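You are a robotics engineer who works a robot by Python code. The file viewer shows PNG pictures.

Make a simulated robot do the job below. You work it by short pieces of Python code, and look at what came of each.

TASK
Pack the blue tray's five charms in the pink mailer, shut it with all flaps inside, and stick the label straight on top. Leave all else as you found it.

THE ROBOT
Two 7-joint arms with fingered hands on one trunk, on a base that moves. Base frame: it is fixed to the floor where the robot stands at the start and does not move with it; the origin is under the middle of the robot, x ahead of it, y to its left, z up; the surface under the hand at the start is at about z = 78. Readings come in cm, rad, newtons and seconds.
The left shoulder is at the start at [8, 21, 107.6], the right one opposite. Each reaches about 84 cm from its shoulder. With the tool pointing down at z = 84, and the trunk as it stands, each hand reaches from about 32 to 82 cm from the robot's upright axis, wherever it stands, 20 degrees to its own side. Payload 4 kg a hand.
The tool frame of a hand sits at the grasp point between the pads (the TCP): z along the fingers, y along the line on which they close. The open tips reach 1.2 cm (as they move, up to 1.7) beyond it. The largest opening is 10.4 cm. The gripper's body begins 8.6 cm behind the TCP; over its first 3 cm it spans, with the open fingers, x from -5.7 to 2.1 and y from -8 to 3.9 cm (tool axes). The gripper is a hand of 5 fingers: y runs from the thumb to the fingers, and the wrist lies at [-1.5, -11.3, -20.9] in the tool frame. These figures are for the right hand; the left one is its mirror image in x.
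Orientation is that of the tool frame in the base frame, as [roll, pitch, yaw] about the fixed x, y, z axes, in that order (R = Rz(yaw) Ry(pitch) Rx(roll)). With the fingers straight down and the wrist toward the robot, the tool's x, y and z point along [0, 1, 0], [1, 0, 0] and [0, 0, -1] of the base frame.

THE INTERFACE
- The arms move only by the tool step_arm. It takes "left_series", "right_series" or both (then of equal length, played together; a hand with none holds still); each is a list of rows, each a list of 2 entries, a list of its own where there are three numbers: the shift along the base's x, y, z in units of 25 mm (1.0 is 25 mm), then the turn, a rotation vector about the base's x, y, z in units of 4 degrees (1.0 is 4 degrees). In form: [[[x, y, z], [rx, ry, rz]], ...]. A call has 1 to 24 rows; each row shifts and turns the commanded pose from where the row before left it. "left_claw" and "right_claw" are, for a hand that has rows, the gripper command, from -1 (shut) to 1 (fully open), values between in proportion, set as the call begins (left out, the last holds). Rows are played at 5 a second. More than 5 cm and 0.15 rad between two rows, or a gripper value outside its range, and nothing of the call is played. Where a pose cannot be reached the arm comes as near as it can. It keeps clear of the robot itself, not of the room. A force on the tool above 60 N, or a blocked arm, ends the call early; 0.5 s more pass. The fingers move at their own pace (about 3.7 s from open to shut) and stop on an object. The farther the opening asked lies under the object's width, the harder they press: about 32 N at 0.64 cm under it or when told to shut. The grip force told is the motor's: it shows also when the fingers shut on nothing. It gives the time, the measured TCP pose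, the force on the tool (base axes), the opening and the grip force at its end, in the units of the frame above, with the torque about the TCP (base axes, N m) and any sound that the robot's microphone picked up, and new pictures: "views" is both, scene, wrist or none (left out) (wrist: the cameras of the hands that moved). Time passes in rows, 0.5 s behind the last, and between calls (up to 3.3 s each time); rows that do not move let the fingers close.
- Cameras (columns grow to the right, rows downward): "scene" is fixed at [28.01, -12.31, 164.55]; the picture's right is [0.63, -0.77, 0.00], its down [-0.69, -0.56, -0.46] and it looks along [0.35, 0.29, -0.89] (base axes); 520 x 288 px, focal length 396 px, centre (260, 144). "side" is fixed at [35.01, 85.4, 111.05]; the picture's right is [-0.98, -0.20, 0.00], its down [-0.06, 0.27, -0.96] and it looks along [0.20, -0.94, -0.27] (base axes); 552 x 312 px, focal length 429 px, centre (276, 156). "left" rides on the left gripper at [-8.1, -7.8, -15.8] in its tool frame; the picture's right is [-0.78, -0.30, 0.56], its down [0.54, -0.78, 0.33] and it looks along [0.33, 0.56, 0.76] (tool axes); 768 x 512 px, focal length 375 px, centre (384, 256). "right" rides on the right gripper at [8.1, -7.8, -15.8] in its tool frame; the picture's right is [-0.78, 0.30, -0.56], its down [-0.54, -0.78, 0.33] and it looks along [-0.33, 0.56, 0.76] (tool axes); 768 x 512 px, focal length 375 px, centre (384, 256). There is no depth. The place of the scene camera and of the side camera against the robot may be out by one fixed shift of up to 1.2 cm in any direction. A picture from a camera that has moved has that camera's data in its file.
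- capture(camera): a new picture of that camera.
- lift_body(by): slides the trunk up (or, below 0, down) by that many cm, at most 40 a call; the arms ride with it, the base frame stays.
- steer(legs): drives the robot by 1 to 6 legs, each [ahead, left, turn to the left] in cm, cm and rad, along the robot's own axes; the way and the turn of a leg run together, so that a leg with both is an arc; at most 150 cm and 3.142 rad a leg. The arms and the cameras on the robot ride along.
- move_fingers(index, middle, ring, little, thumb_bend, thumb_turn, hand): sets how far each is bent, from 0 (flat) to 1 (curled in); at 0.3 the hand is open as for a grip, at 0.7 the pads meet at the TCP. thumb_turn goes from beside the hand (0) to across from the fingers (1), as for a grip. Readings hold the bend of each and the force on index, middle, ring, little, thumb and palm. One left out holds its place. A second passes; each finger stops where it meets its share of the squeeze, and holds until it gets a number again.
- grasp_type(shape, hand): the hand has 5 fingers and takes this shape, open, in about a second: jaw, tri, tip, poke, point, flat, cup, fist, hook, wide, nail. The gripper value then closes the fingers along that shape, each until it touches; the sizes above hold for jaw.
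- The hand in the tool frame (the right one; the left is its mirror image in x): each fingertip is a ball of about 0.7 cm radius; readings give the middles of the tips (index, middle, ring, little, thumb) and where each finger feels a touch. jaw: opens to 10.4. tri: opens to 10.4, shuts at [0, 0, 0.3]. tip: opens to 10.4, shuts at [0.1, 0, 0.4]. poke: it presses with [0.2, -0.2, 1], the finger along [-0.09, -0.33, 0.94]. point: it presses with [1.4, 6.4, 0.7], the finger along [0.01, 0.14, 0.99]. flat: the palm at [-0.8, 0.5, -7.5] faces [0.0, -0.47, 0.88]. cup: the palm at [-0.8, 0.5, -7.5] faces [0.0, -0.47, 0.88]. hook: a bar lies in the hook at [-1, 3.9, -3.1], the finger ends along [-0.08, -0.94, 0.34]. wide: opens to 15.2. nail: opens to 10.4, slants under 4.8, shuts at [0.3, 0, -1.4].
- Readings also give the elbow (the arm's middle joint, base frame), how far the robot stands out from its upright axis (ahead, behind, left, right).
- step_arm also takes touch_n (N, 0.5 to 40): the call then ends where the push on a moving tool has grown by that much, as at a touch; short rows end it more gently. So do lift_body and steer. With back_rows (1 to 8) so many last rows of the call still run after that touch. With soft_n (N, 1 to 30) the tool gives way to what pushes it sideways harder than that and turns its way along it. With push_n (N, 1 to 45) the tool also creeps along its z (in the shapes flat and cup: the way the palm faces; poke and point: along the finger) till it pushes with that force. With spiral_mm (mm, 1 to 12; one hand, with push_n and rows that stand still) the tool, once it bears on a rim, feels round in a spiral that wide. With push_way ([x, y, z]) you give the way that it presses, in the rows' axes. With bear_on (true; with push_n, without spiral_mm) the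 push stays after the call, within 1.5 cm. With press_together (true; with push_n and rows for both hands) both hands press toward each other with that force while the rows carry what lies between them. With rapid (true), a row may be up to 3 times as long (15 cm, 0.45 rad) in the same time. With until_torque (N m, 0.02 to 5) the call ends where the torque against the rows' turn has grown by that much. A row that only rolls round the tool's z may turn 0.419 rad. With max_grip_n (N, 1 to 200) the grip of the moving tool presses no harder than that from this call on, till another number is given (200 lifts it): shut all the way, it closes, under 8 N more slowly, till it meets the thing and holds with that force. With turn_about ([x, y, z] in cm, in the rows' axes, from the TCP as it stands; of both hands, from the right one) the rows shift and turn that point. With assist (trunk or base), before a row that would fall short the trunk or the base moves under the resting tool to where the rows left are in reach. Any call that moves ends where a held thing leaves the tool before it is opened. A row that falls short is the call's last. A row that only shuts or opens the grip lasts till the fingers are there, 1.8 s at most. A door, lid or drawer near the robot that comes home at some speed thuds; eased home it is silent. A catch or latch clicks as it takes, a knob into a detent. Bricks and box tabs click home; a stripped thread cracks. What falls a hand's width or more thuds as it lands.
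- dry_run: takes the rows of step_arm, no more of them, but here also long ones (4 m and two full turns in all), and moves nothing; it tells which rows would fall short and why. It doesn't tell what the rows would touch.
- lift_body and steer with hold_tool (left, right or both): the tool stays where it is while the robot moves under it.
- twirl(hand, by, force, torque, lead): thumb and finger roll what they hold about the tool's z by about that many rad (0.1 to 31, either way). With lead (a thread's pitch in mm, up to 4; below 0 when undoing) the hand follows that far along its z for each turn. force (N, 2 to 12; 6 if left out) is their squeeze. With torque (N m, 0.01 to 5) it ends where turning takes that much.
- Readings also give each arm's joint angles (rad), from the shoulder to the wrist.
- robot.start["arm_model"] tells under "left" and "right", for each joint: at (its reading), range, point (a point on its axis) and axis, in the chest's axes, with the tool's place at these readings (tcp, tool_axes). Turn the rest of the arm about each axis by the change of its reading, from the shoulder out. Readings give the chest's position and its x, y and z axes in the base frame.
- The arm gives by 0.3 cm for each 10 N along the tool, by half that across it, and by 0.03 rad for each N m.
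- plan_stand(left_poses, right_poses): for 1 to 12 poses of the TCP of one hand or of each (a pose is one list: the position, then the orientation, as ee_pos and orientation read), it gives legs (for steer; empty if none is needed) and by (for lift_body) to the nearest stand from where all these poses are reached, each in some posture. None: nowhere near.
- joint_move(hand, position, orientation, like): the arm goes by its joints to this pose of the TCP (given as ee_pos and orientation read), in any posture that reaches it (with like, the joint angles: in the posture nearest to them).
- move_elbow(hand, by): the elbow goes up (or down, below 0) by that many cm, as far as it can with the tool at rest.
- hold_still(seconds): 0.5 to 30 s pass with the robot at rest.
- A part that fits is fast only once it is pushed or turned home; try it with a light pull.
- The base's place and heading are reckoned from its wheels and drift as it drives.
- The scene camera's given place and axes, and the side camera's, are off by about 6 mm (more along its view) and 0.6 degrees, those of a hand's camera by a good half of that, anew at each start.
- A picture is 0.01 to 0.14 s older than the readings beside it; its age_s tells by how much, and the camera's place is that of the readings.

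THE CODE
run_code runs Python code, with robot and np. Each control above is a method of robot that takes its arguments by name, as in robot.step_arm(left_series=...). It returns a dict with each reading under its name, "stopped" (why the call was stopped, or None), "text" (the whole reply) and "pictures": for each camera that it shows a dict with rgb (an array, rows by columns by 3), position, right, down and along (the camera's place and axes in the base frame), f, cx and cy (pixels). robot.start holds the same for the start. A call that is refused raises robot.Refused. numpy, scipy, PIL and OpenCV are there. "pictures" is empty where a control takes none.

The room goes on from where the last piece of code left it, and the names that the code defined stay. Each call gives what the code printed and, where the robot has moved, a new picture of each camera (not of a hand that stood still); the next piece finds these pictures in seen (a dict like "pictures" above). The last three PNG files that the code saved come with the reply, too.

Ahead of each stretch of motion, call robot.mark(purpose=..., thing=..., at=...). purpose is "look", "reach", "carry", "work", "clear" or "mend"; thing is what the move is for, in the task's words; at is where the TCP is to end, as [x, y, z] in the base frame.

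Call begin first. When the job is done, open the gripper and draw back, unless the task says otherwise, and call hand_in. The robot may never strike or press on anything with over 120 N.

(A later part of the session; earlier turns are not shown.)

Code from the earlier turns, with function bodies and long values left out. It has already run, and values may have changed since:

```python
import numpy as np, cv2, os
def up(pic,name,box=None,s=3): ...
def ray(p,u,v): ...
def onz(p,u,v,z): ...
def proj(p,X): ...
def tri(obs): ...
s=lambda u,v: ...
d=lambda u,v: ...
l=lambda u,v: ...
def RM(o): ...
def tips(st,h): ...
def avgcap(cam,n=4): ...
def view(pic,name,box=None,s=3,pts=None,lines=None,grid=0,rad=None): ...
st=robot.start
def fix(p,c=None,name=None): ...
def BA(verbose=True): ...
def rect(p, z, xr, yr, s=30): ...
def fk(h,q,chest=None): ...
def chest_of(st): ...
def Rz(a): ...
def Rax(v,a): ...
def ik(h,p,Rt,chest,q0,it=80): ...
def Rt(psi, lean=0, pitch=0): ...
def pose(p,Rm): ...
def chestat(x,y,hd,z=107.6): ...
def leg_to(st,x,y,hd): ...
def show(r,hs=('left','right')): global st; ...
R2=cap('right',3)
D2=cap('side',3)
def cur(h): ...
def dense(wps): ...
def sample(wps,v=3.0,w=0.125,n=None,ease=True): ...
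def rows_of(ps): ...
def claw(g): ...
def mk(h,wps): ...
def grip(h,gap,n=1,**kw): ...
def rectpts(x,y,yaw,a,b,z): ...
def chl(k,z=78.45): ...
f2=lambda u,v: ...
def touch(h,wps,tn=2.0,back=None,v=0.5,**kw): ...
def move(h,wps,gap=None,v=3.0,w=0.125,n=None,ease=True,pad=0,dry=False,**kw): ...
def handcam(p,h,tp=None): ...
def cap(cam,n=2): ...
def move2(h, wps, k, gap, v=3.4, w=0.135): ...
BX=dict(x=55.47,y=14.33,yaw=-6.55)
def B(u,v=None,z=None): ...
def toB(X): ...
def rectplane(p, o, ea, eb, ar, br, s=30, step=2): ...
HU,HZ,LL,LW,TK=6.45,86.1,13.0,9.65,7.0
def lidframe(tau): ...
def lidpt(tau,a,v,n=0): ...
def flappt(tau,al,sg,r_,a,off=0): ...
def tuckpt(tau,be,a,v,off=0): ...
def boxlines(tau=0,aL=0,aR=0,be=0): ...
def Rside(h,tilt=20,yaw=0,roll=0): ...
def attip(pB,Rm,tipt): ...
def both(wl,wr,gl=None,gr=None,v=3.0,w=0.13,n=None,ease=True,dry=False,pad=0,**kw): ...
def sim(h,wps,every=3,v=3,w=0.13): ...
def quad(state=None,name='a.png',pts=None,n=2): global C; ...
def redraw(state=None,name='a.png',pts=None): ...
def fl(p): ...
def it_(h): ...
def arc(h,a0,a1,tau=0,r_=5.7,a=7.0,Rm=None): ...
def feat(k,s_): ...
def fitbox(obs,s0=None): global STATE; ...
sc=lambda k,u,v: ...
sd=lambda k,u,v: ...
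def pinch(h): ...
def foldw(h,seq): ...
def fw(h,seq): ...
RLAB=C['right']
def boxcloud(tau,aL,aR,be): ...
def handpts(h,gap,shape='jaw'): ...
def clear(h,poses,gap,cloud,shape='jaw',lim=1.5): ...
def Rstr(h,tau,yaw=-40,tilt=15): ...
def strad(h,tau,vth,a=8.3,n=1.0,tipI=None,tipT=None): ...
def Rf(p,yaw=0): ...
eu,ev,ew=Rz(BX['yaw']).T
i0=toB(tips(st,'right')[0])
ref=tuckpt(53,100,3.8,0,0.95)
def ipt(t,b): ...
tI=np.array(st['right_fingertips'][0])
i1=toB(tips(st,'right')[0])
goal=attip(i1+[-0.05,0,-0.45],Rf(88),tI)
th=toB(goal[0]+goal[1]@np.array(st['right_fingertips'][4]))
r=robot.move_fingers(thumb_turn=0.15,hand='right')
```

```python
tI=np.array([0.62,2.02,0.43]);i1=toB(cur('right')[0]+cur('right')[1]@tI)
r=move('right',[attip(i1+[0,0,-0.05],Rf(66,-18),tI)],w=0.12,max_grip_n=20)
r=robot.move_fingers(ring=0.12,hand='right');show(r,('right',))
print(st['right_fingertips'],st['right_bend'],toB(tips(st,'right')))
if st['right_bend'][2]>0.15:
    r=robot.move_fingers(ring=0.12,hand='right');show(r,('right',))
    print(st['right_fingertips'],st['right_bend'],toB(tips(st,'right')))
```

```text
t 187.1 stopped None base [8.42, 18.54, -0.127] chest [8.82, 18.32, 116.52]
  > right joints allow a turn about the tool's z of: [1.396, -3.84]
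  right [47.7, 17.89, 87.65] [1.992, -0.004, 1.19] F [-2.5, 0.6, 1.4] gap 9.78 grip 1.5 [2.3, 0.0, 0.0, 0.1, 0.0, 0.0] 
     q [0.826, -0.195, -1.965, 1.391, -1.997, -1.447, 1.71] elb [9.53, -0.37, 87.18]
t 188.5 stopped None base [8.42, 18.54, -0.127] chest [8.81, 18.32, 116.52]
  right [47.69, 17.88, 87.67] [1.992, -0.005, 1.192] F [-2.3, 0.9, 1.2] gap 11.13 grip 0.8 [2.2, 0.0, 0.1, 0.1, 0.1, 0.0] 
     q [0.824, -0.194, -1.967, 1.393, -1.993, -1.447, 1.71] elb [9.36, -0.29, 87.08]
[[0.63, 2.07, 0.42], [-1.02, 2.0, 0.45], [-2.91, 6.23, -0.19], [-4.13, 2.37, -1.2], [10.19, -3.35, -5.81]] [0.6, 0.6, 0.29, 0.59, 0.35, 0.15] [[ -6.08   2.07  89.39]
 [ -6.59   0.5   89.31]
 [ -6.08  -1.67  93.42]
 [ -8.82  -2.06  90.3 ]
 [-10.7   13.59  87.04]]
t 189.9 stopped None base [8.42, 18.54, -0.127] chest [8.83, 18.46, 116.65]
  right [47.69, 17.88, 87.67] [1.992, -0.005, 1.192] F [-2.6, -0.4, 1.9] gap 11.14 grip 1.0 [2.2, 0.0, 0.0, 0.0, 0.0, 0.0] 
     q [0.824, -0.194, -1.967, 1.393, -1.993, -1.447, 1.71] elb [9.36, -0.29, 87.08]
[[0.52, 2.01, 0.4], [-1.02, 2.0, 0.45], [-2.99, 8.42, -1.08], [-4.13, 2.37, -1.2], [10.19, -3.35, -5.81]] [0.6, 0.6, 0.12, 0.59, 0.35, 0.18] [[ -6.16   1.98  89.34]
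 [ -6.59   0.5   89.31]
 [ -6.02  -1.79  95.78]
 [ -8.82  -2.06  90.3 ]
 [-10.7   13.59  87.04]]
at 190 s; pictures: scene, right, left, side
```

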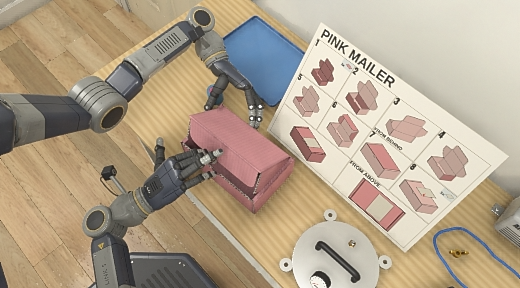

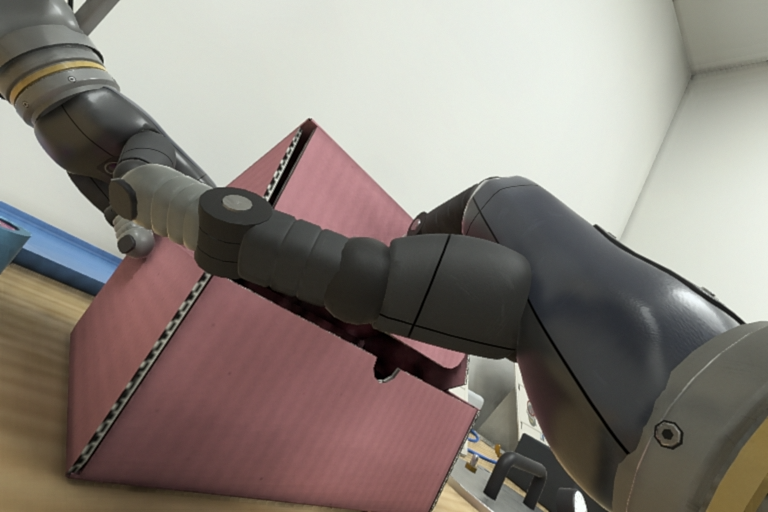

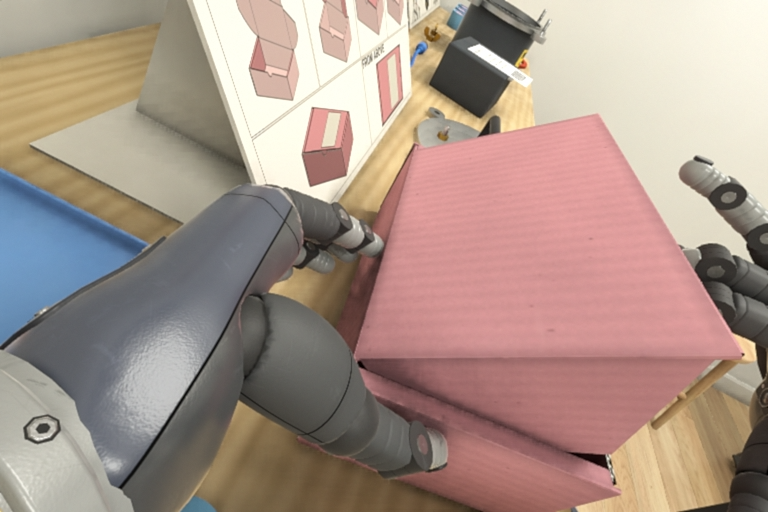

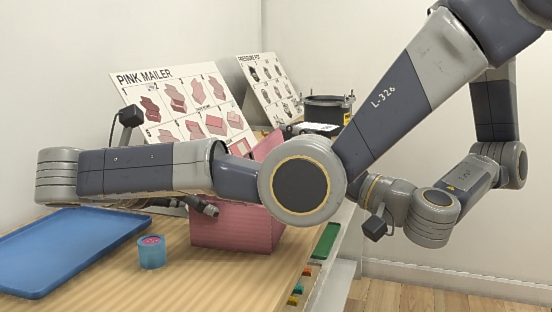

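```python
i1=toB(cur('right')[0]+cur('right')[1]@tI);print(i1)
r=move('right',[attip([-6.15,i1[1],i1[2]+0.05],Rf(62,0),tI),attip([-6.25,i1[1],i1[2]+0.1],Rf(44,0),tI)],w=0.12)
print(toB(tips(st,'right')))
r=robot.move_fingers(ring=0.26,hand='right');show(r,('right',))
print(st['right_fingertips'],st['right_bend'],toB(tips(st,'right')),st['left_finger forces'])
BX['x']-=0.25
quad((56,90,90,113),n=1)
```

```text
[-6.1   2.06 89.34]
t 193.8 stopped None base [8.42, 18.54, -0.127] chest [8.88, 18.34, 116.61]
  > right joints allow a turn about the tool's z of: [0.873, -2.269]
  right [47.19, 17.53, 88.4] [2.373, 0.003, 1.503] F [-1.5, 0.0, 1.4] gap 11.07 grip 1.0 [1.8, 0.0, 0.0, 0.0, 0.0, 0.0] 
     q [0.71, 0.244, -2.128, 1.904, -1.173, -1.447, 1.346] elb [18.17, -10.51, 88.02]
[[ -6.27   2.04  89.37]
 [ -6.16   0.45  89.47]
 [ -2.61  -1.49  95.04]
 [ -7.04  -2.66  90.92]
 [-14.39  11.65  90.22]]
t 195.1 stopped None base [8.42, 18.54, -0.127] chest [8.84, 18.31, 116.61]
  right [47.3, 17.5, 88.55] [2.369, 0.004, 1.502] F [-2.3, -1.1, 2.9] gap 11.01 grip 4.3 [1.5, 2.9, 4.6, 0.1, 0.0, 0.0] 
     q [0.709, 0.246, -2.128, 1.902, -1.182, -1.449, 1.349] elb [18.17, -10.51, 88.02]
[[0.56, 1.86, 0.42], [-1.13, 1.67, 0.27], [-2.8, 6.46, -0.26], [-4.13, 2.37, -1.2], [10.19, -3.35, -5.81]] [0.62, 0.62, 0.26, 0.59, 0.35, 0.18] [[ -6.18   2.01  89.55]
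 [ -6.42   0.32  89.53]
 [ -3.36  -1.33  93.26]
 [ -6.94  -2.68  91.08]
 [-14.27  11.63  90.33]] [3.8, 0.1, 0.0, 0.0, 1.8, 0.0]
at 196 s; pictures: scene, right, side, a.png
```

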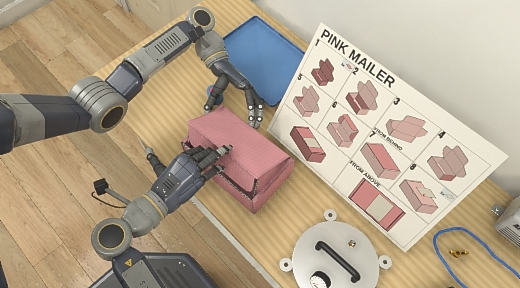

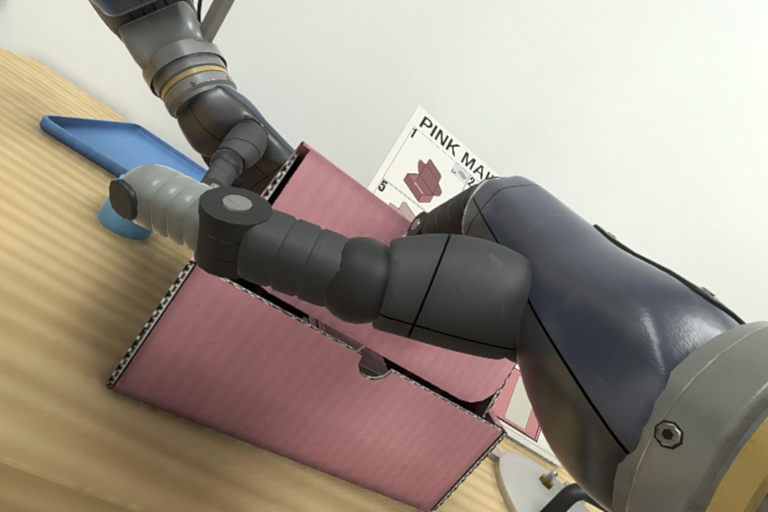

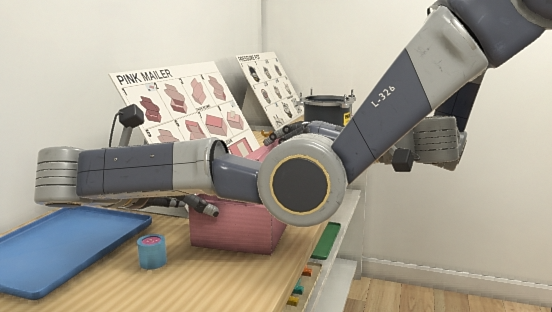

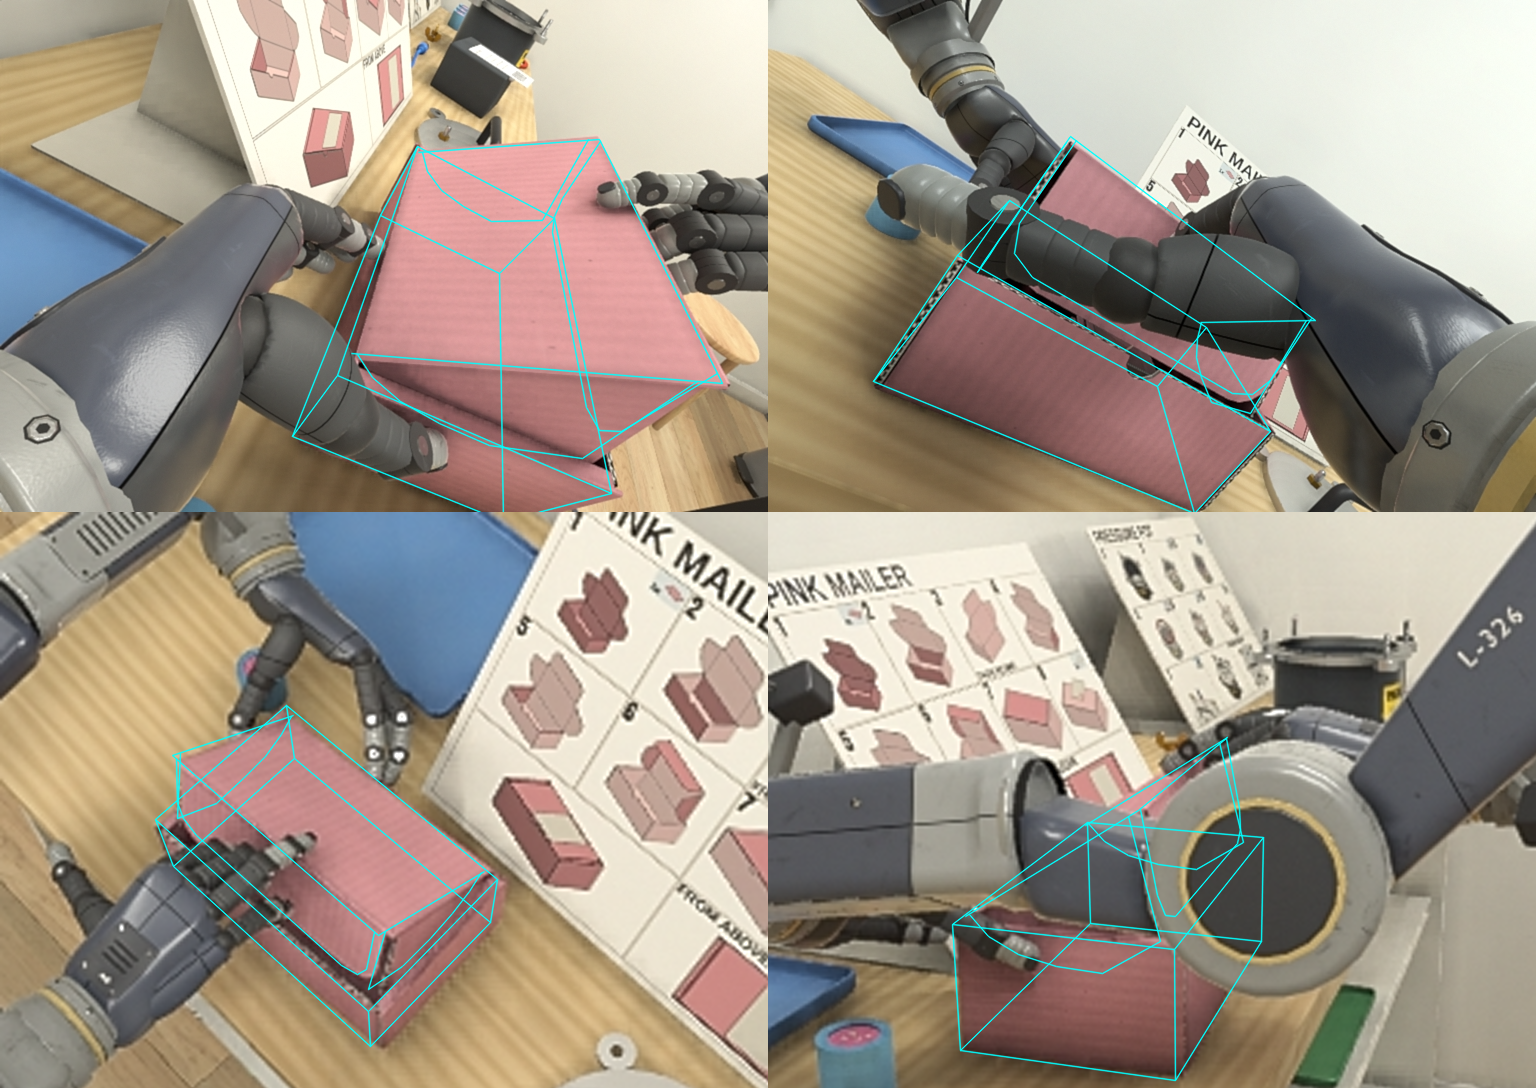

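```python
BX['x']+=0.25
tR=np.array(st['right_fingertips'][2]);r0=toB(tips(st,'right')[2]);hg=np.array([HU,r0[1],HZ])
def rpt(dt): return hg+Rax([0,1,0],-dt)@(r0-hg)
robot.mark(purpose='work',thing='lid of the pink mailer',at=fl(attip(rpt(34),Rf(42),tR)[0]))
r=move('right',[attip(rpt(dt),Rf(p),tR) for dt,p in[(4,44),(9,44),(15,42)]],v=0.5,touch_n=8)
print(toB(tips(st,'right')),st['left_finger forces'])
quad((71,90,90,100),n=1)
```

```text
t 198.1 stopped None base [8.42, 18.54, -0.127] chest [8.87, 18.35, 116.61]
  > right joints allow a turn about the tool's z of: [1.047, -2.269]
  right [45.72, 17.44, 86.06] [2.412, 0.003, 1.499] F [-0.3, 1.2, 2.7] gap 11.12 grip 1.7 [0.0, 0.5, 2.9, 0.0, 0.0, 0.0] 
     q [0.712, 0.279, -2.211, 1.874, -1.143, -1.52, 1.426] elb [18.96, -11.77, 88.08]
[[ -7.66   1.85  87.14]
 [ -7.6    0.17  87.05]
 [ -4.57  -1.72  90.72]
 [ -8.42  -2.85  88.55]
 [-15.73  11.48  88.13]] [1.1, 0.0, 0.1, 0.0, 0.8, 0.0]
at 199 s; pictures: scene, right, side, a.png
```

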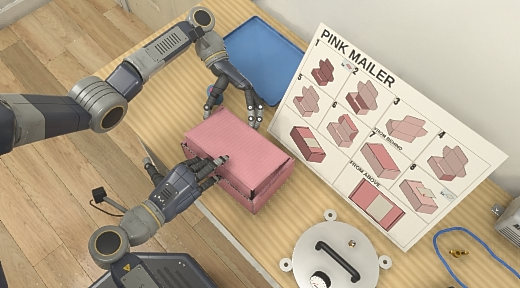

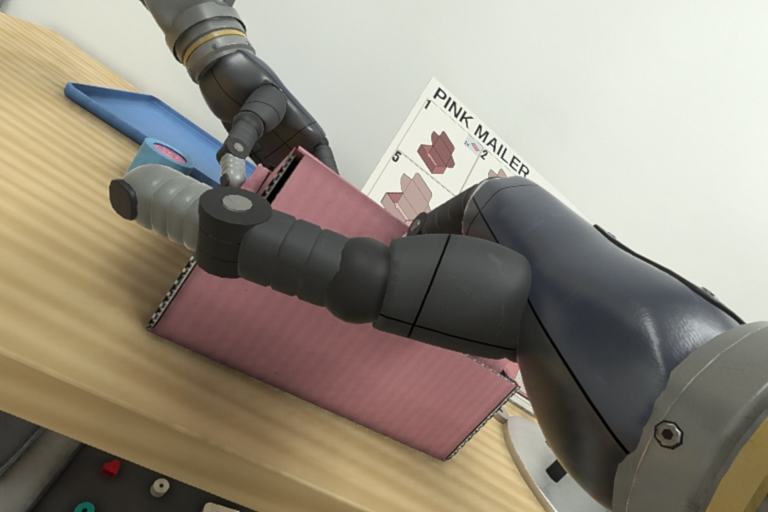

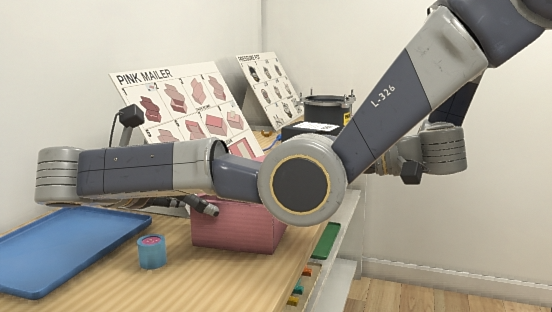

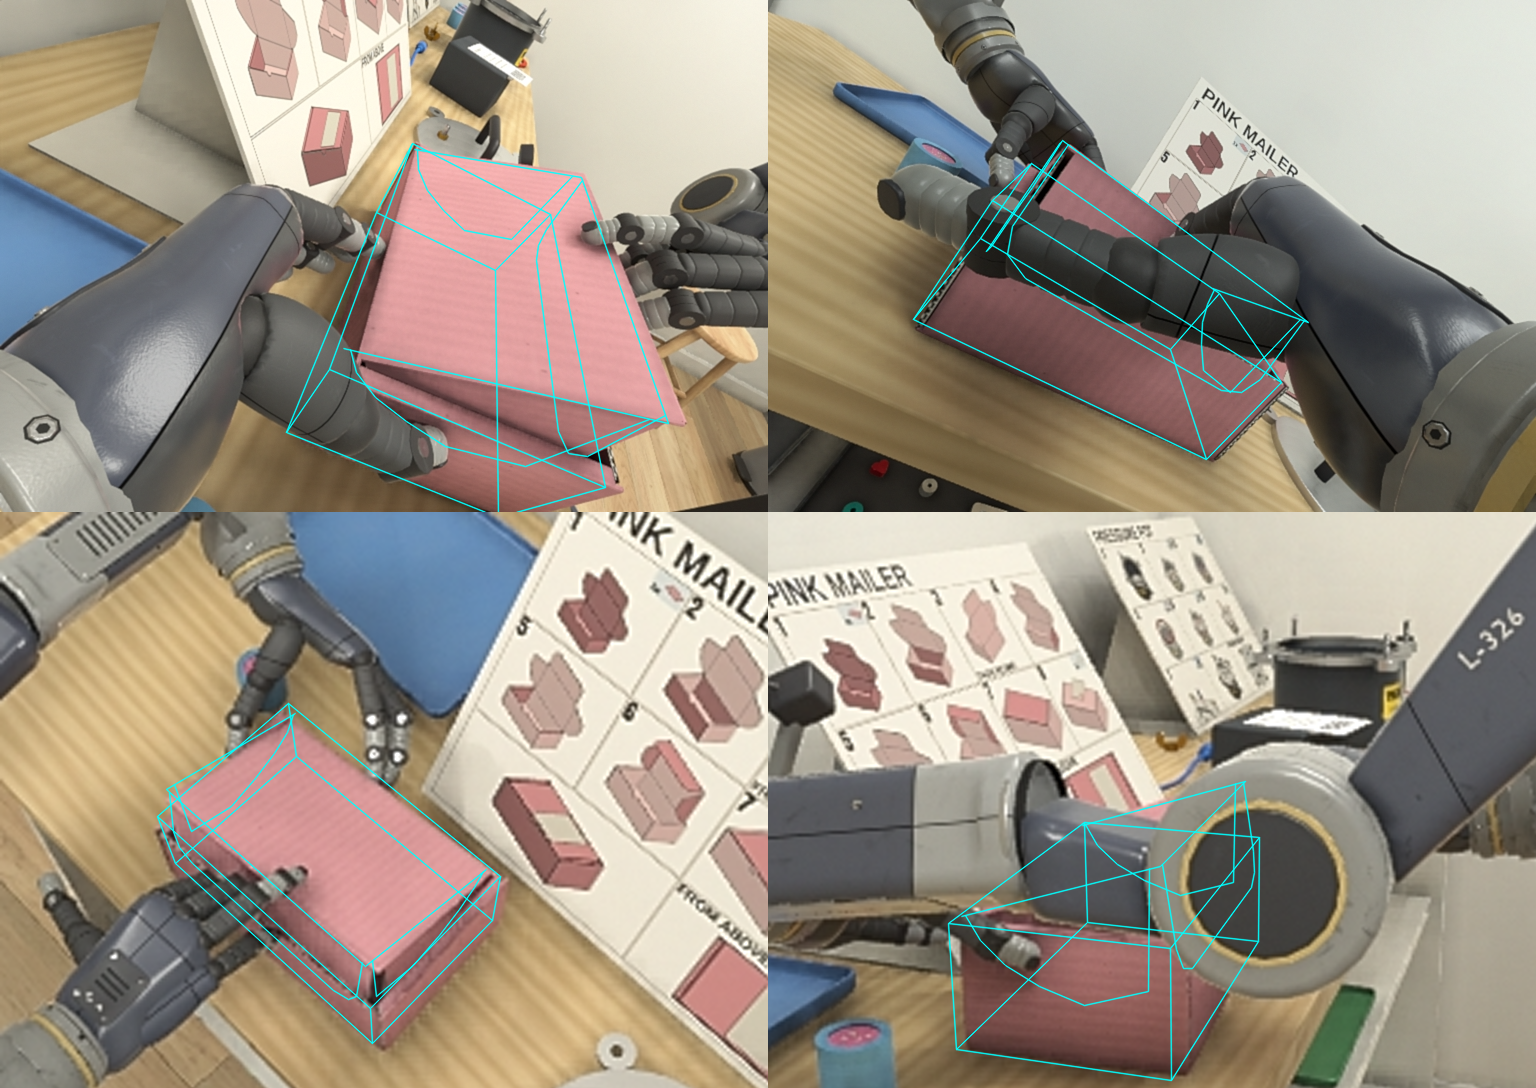

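```python
r=move('right',[attip([-5.1,-1.7,89.9],Rf(38),tR),attip([-5.55,-1.7,88.4],Rf(38),tR),attip([-5.7,-1.7,86.75],Rf(38),tR)],v=0.5,touch_n=7)
print(toB(tips(st,'right')),st['left_finger forces'])
quad(None,n=1)
```

```text
t 203.1 stopped None base [8.42, 18.54, -0.127] chest [8.86, 18.34, 116.61]
  > right joints allow a turn about the tool's z of: [1.222, -2.269]
  right [44.48, 17.56, 82.23] [2.479, -0.002, 1.503] F [-1.0, 1.5, 2.8] gap 11.12 grip 1.4 [0.1, 0.5, 2.7, 0.0, 0.0, 0.0] 
     q [0.716, 0.305, -2.272, 1.822, -1.077, -1.546, 1.517] elb [19.69, -12.38, 88.43]
[[ -8.84   1.89  83.19]
 [ -8.78   0.21  83.1 ]
 [ -5.49  -1.58  86.33]
 [ -9.48  -2.83  84.63]
 [-16.86  11.48  84.77]] [0.1, 0.0, 0.0, 0.1, 0.0, 0.1]
at 203 s; pictures: scene, right, left, side, a.png
```

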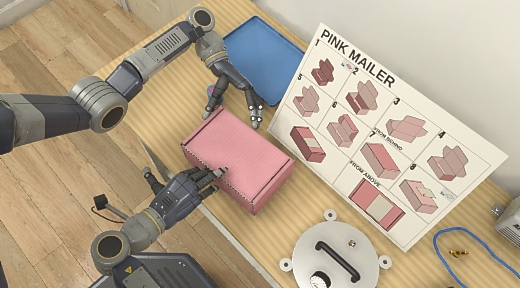

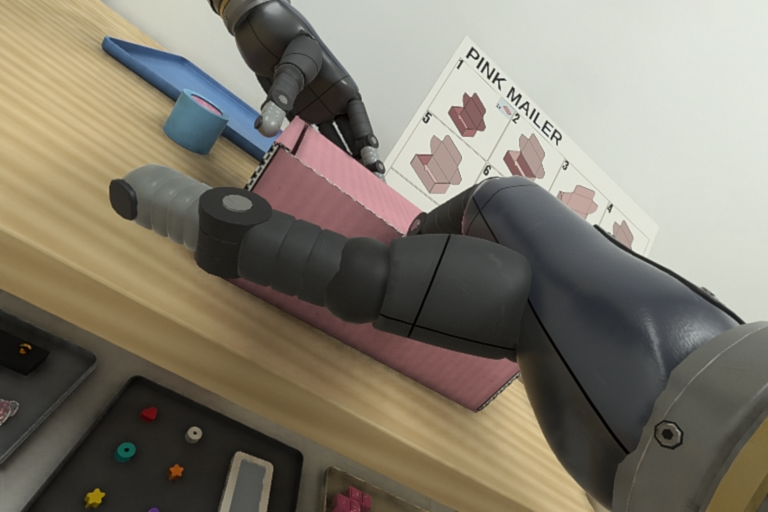

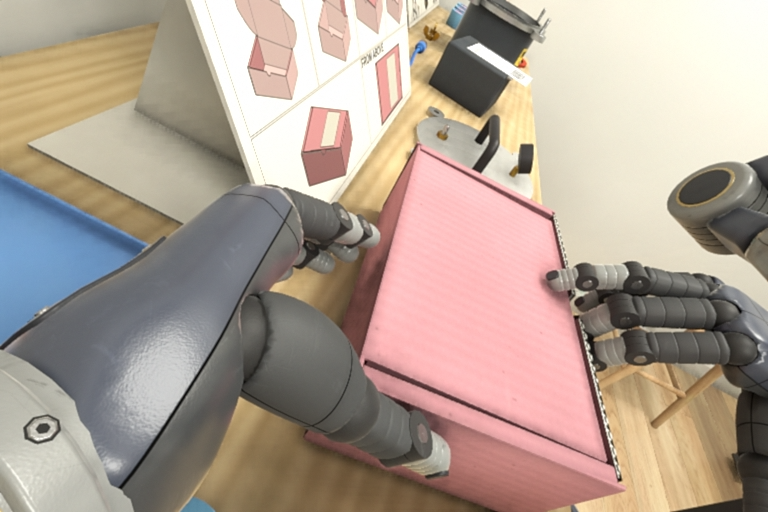

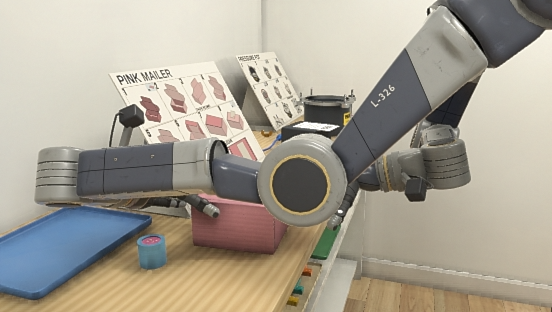

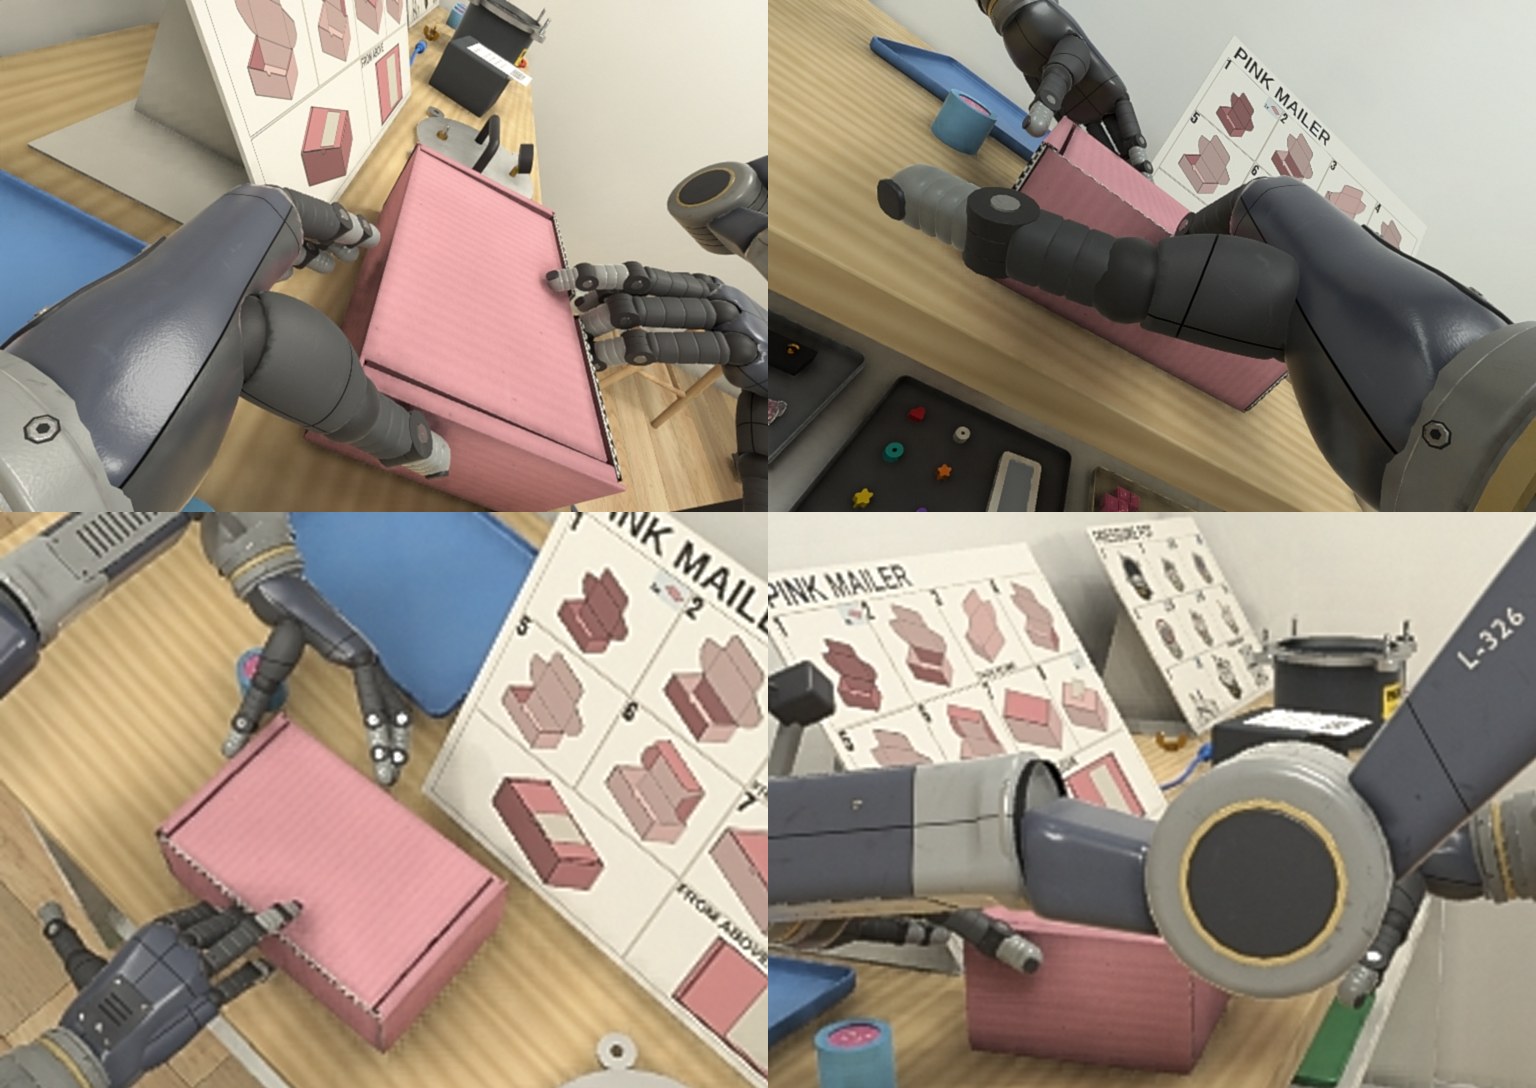

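```python
LLAB=C['left']
view(RLAB,'a.png',(520,0,768,130),6)
view(LLAB,'b.png',(420,0,560,120),7)
view(D2,'c.png',(270,110,350,165),14)
```

```text
at 203 s; pictures: a.png, b.png, c.png
```

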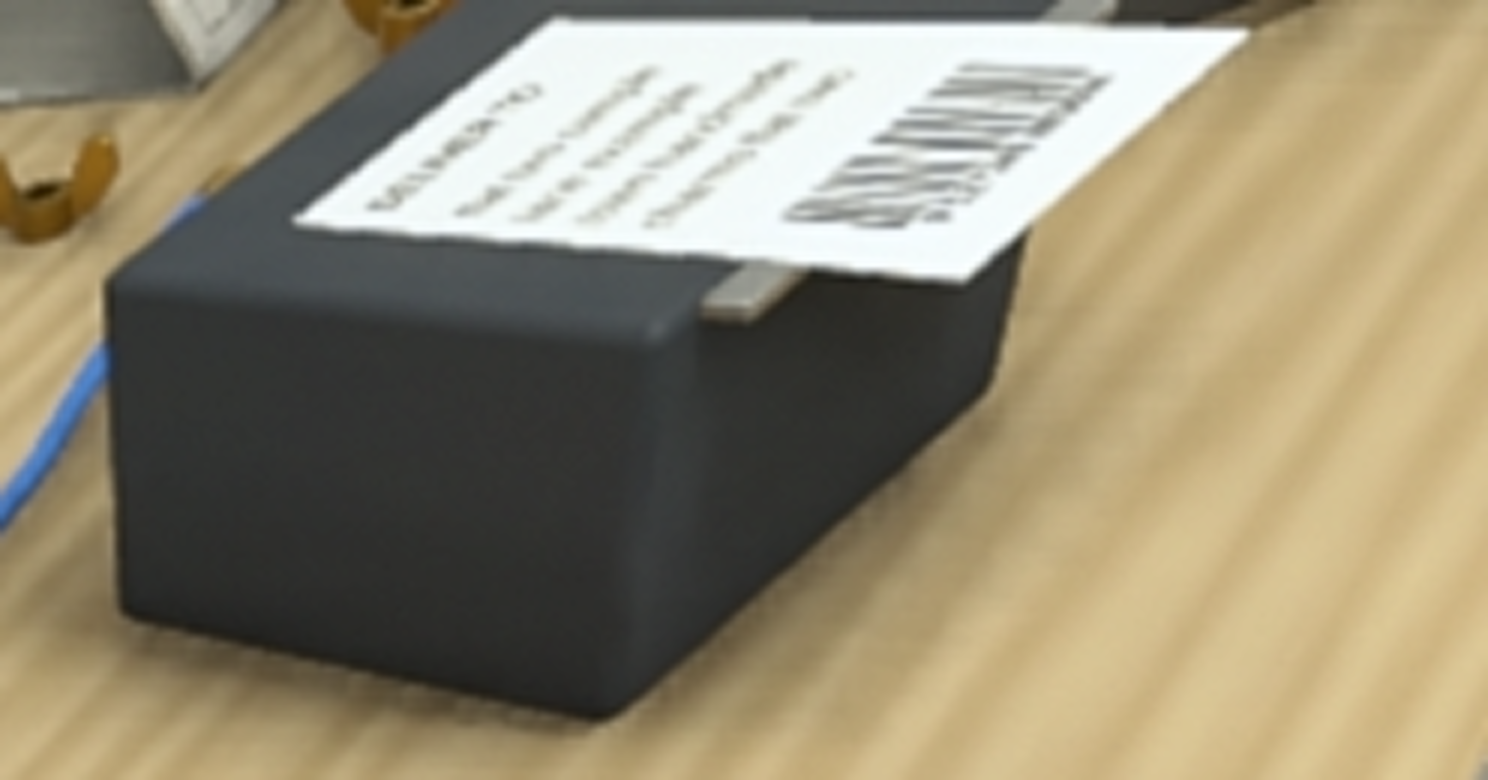

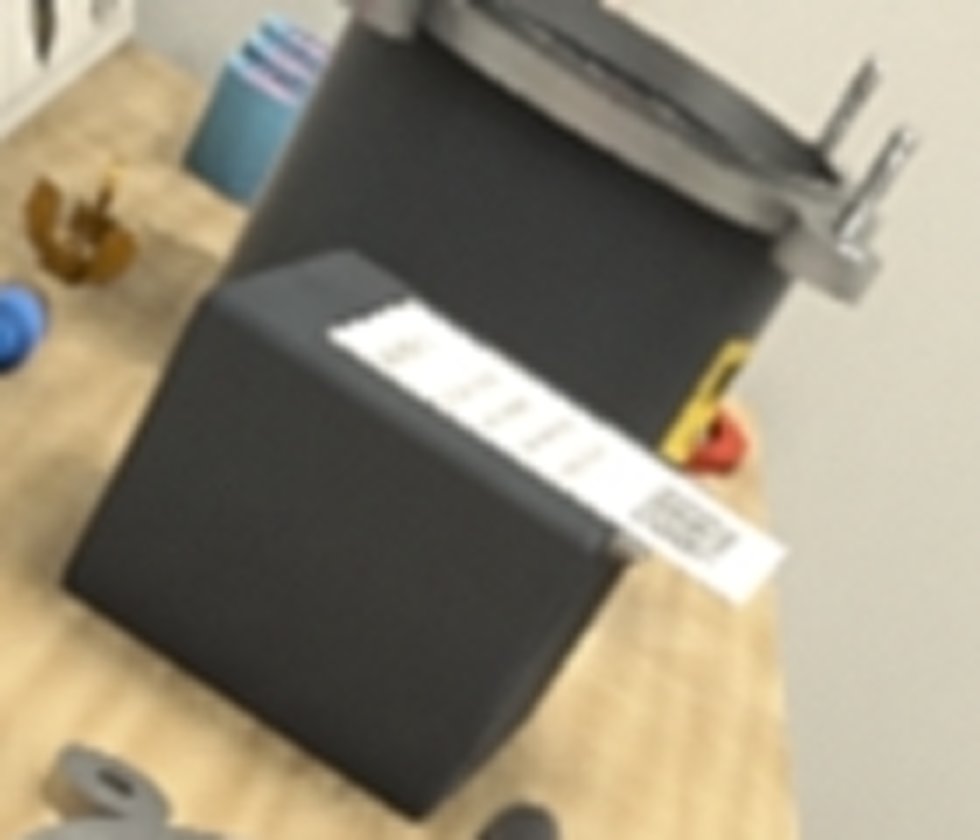

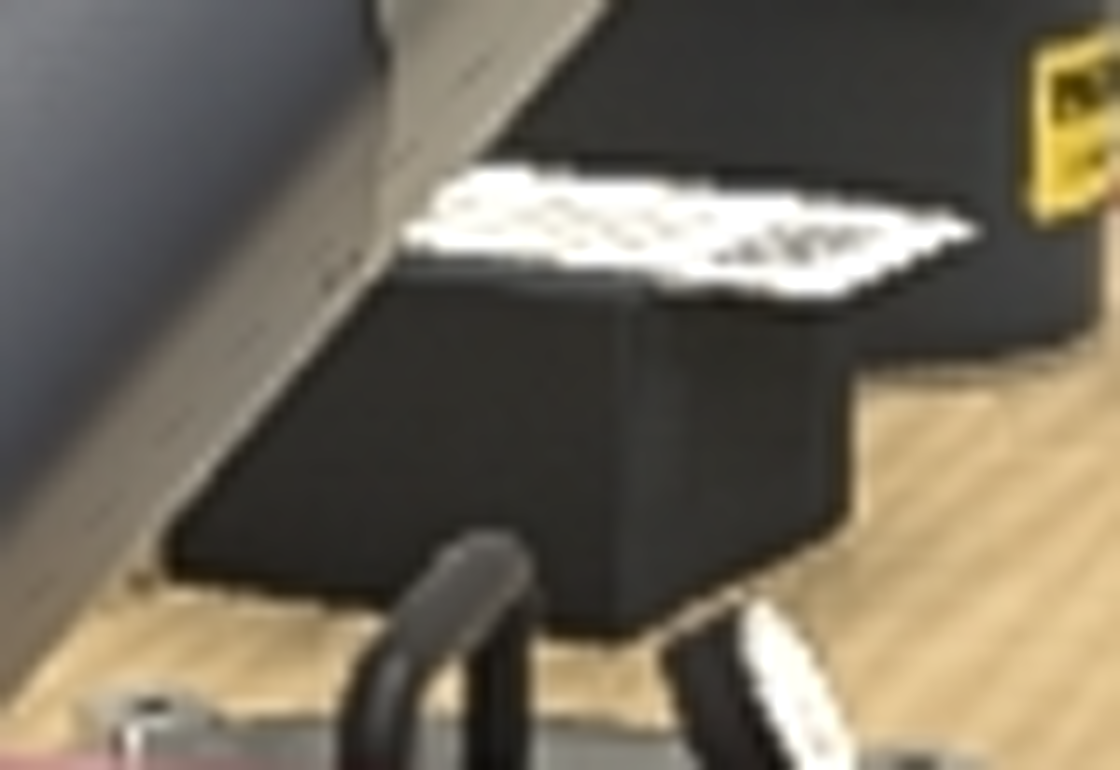

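```python
ra=lambda u,v:(RLAB,520+u/6,v/6);la=lambda u,v:(LLAB,420+u/7,v/7);da=lambda u,v:(D2,270+u/14,110+v/14)
LB={'BL':[ra(290,222),la(326,333),da(388,246)],'BR':[ra(553,17),la(412,297),da(487,165)],'FR':[ra(1252,30),la(792,551),da(985,227)],'FL':[ra(966,283),la(738,605),da(835,302)]}
for k,o in LB.items(): X,e=tri(o);print(k,X,e,onz(*o[0],85.0))
print('block',tri([ra(603,720),la(418,822),da(620,645)]),onz(*ra(120,612),78),onz(*ra(993,392),78),onz(*ra(750,308),85))
print('edge R2',onz(R2,1062/2,812/2,85),onz(R2,992/2,1023/2,85),onz(R2,1135/2,950/2,85),onz(R2,1122/2,1023/2,85))
print('gauge',tri([(RLAB,638,206),(R2,604/2,917/2)]),'ear',onz(RLAB,677,179,79))
```

```text
BL [ 54.84 -35.23  85.67] [array([ 3.2, -1.5]), array([0.5, 1.9]), array([-1.8, -0.4])] [ 55.53 -36.38  85.  ]
BR [ 52.78 -41.06  86.18] [array([-3.4, -0.5]), array([-0.3,  0.5]), array([1.1, 0.2])] [ 53.03 -43.71  85.  ]
FR [ 42.14 -37.3   86.11] [array([-1.6,  0.7]), array([-0.1, -0.1]), array([ 0.4, -0.1])] [ 42.1  -39.94  85.  ]
FL [ 44.54 -30.82  85.86] [array([-2.5,  0.6]), array([-0.3,  0.4]), array([ 0.7, -0.3])] [ 44.51 -32.56  85.  ]
block (array([ 48.4 , -30.02,  78.83]), [array([-2.5,  0.7]), array([-0.5, -0.2]), array([ 1.1, -0.2])]) [ 58.33 -34.62  78.  ] [ 44.49 -42.06  78.  ] [ 47.25 -32.21  85.  ]
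edge R2 [ 55.09 -37.03  85.  ] [ 44.47 -33.07  85.  ] [ 50.02 -43.37  85.  ] [ 46.45 -42.31  85.  ]
gauge (array([ 43.56, -15.  ,  81.74]), [array([-0.7, -0. ]), array([-0.2,  0.6])]) ear [ 41.75 -21.67  79.  ]
at 203 s; pictures: none, as the robot has not moved
```

```python
print('stool',onz(LLAB,735,325,45),onz(LLAB,735,325,62))
p,Rm=cur('right')
tgt=p-6.5*eu+5.5*ew-4*ev
robot.mark(purpose='clear',thing='lid of the pink mailer',at=fl(tgt))
r=move('right',[p+1.3*ew-0.3*eu,(tgt,Rf(50,-2))],v=2.0)
quad(None,n=2)
```

```text
stool [-77.34 -62.62  45.  ] [-33.29 -32.88  62.  ]
t 205.1 stopped None base [8.42, 18.54, -0.127] chest [8.88, 18.3, 116.66]
  > right joints allow a turn about the tool's z of: [0.524, -0.524]
  right [37.51, 14.01, 87.81] [2.273, -0.006, 1.467] F [0.3, -0.1, 0.4] gap 11.12 grip 0.1 [0.0, 0.0, 0.0, 0.0, 0.0, 0.0] 
     q [0.616, 0.417, -2.566, 1.951, -1.302, -1.972, 1.573] elb [23.13, -13.8, 90.25]
at 205 s; pictures: scene, right, side, a.png
```

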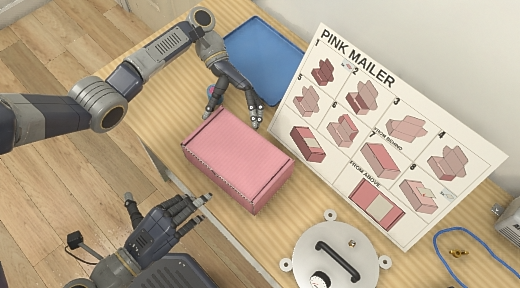

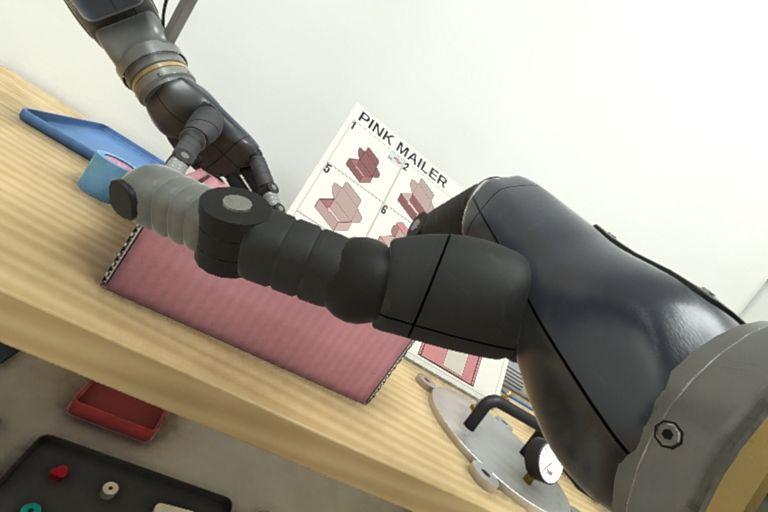

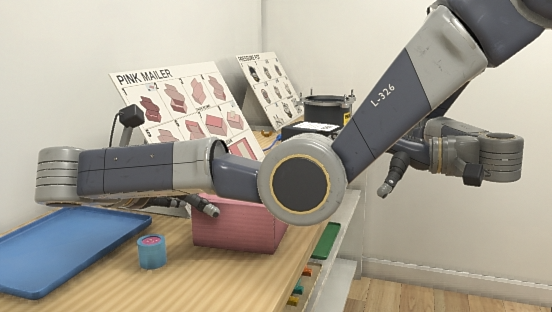

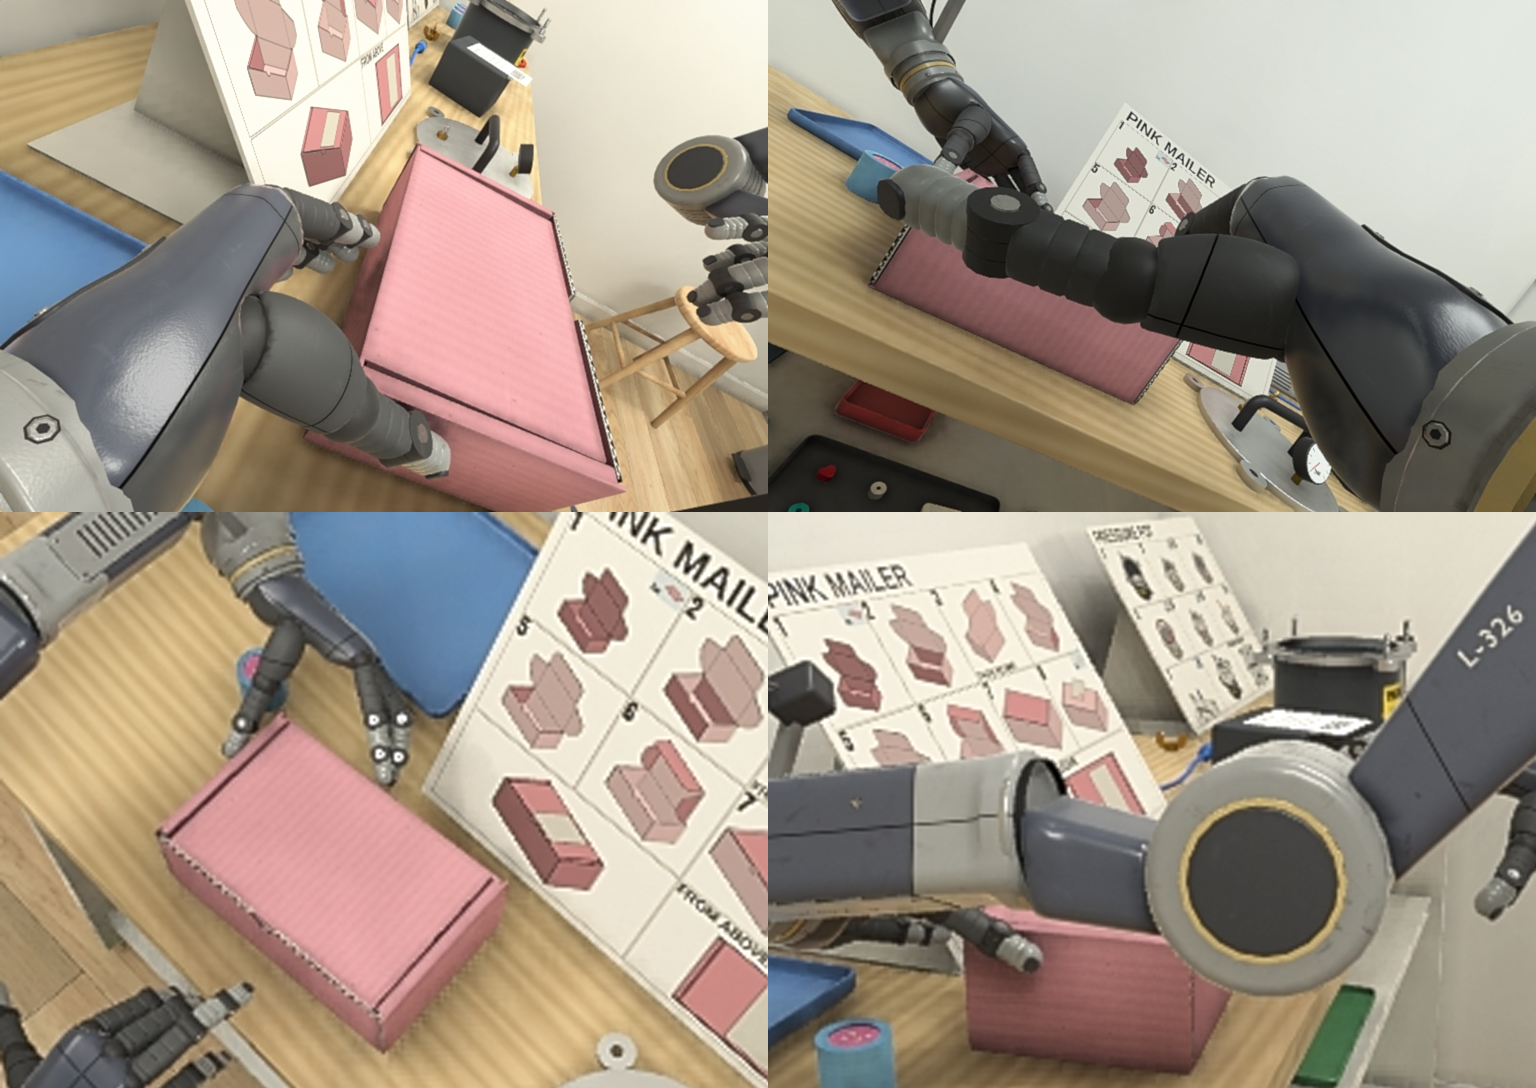

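```python
quad(None,n=3)
print({k:(v if not isinstance(v,(dict,str)) else '..') for k,v in st.items()})
```

```text
{'stopped': None, 'text': '..', 't': 205.1, 'left_ee_pos': [59.93, 22.01, 84.93], 'left_orientation': [3.131, 1.044, 0.48], 'left_wrist_force': [0.1, -0.5, 0.3], 'left_moment': [0.0, 0.02, 0.02], 'left_finger_gap': 10.19, 'left_finger_force': 0.1, 'left_shape': '..', 'left_bend': [0.31, 0.3, 0.3, 0.3, 0.33, 0.97], 'left_finger forces': [0.1, 0.0, 0.0, 0.0, 0.1, 0.1], 'left_fingertips': [[-0.61, 5.75, 0.28], [1.1, 5.86, 0.38], [2.71, 5.84, 0.01], [4.26, 5.71, -1.86], [0.04, -5.94, 0.16]], 'left_joint angles': [0.234, 0.883, -0.176, 0.565, 1.232, -1.854, -0.618], 'left_elbow': [41.54, 40.68, 96.14], 'right_ee_pos': [37.51, 14.01, 87.81], 'right_orientation': [2.273, -0.006, 1.467], 'right_wrist_force': [0.3, -0.1, 0.4], 'right_moment': [0.0, 0.01, 0.04], 'right_finger_gap': 11.12, 'right_finger_force': 0.1, 'right_shape': '..', 'right_bend': [0.6, 0.6, 0.26, 0.59, 0.35, 0.18], 'right_finger forces': [0.0, 0.0, 0.0, 0.0, 0.0, 0.0], 'right_fingertips': [[0.58, 2.0, 0.34], [-1.1, 1.99, 0.45], [-2.84, 6.4, -0.21], [-4.13, 2.37, -1.2], [10.19, -3.35, -5.81]], 'right_joint angles': [0.616, 0.417, -2.566, 1.951, -1.302, -1.972, 1.573], 'right_elbow': [23.13, -13.8, 90.25], 'trunk travel left (down, up)': [-54.2, 29.8], 'robot x, y, heading': [8.42, 18.54, -0.127], 'stands out': [64.0, 27.0, 35.4, 36.5], 'chest position': [8.88, 18.3, 116.66], 'chest axes': [[0.9918, -0.1276, -0.0024], [0.1276, 0.9918, -0.0003], [0.0024, 0.0, 1.0]], 'pictures': '..', 'arm_model': '..', "left joints allow a turn about the tool's z of": [0.349, -2.269], 'left_touch': [[-0.97, 4.87, 0.9], None, None, None, [-0.28, -5.02, 0.43]], 'a touch in row 11; it went on from row 12': '..', 'left_mean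 force': [2.44, 0.29, 0.07], 'right_mean force': [-2.11, -0.44, 2.49], 'left hand out of reach, approached as far as the arm can': '..', "right joints allow a turn about the tool's z of": [0.524, -0.524], 'right_touch': [None, [-1.08, 4.14, -0.12], [-2.85, 6.28, 0.33], None, None]}
at 205 s; pictures: a.png
```

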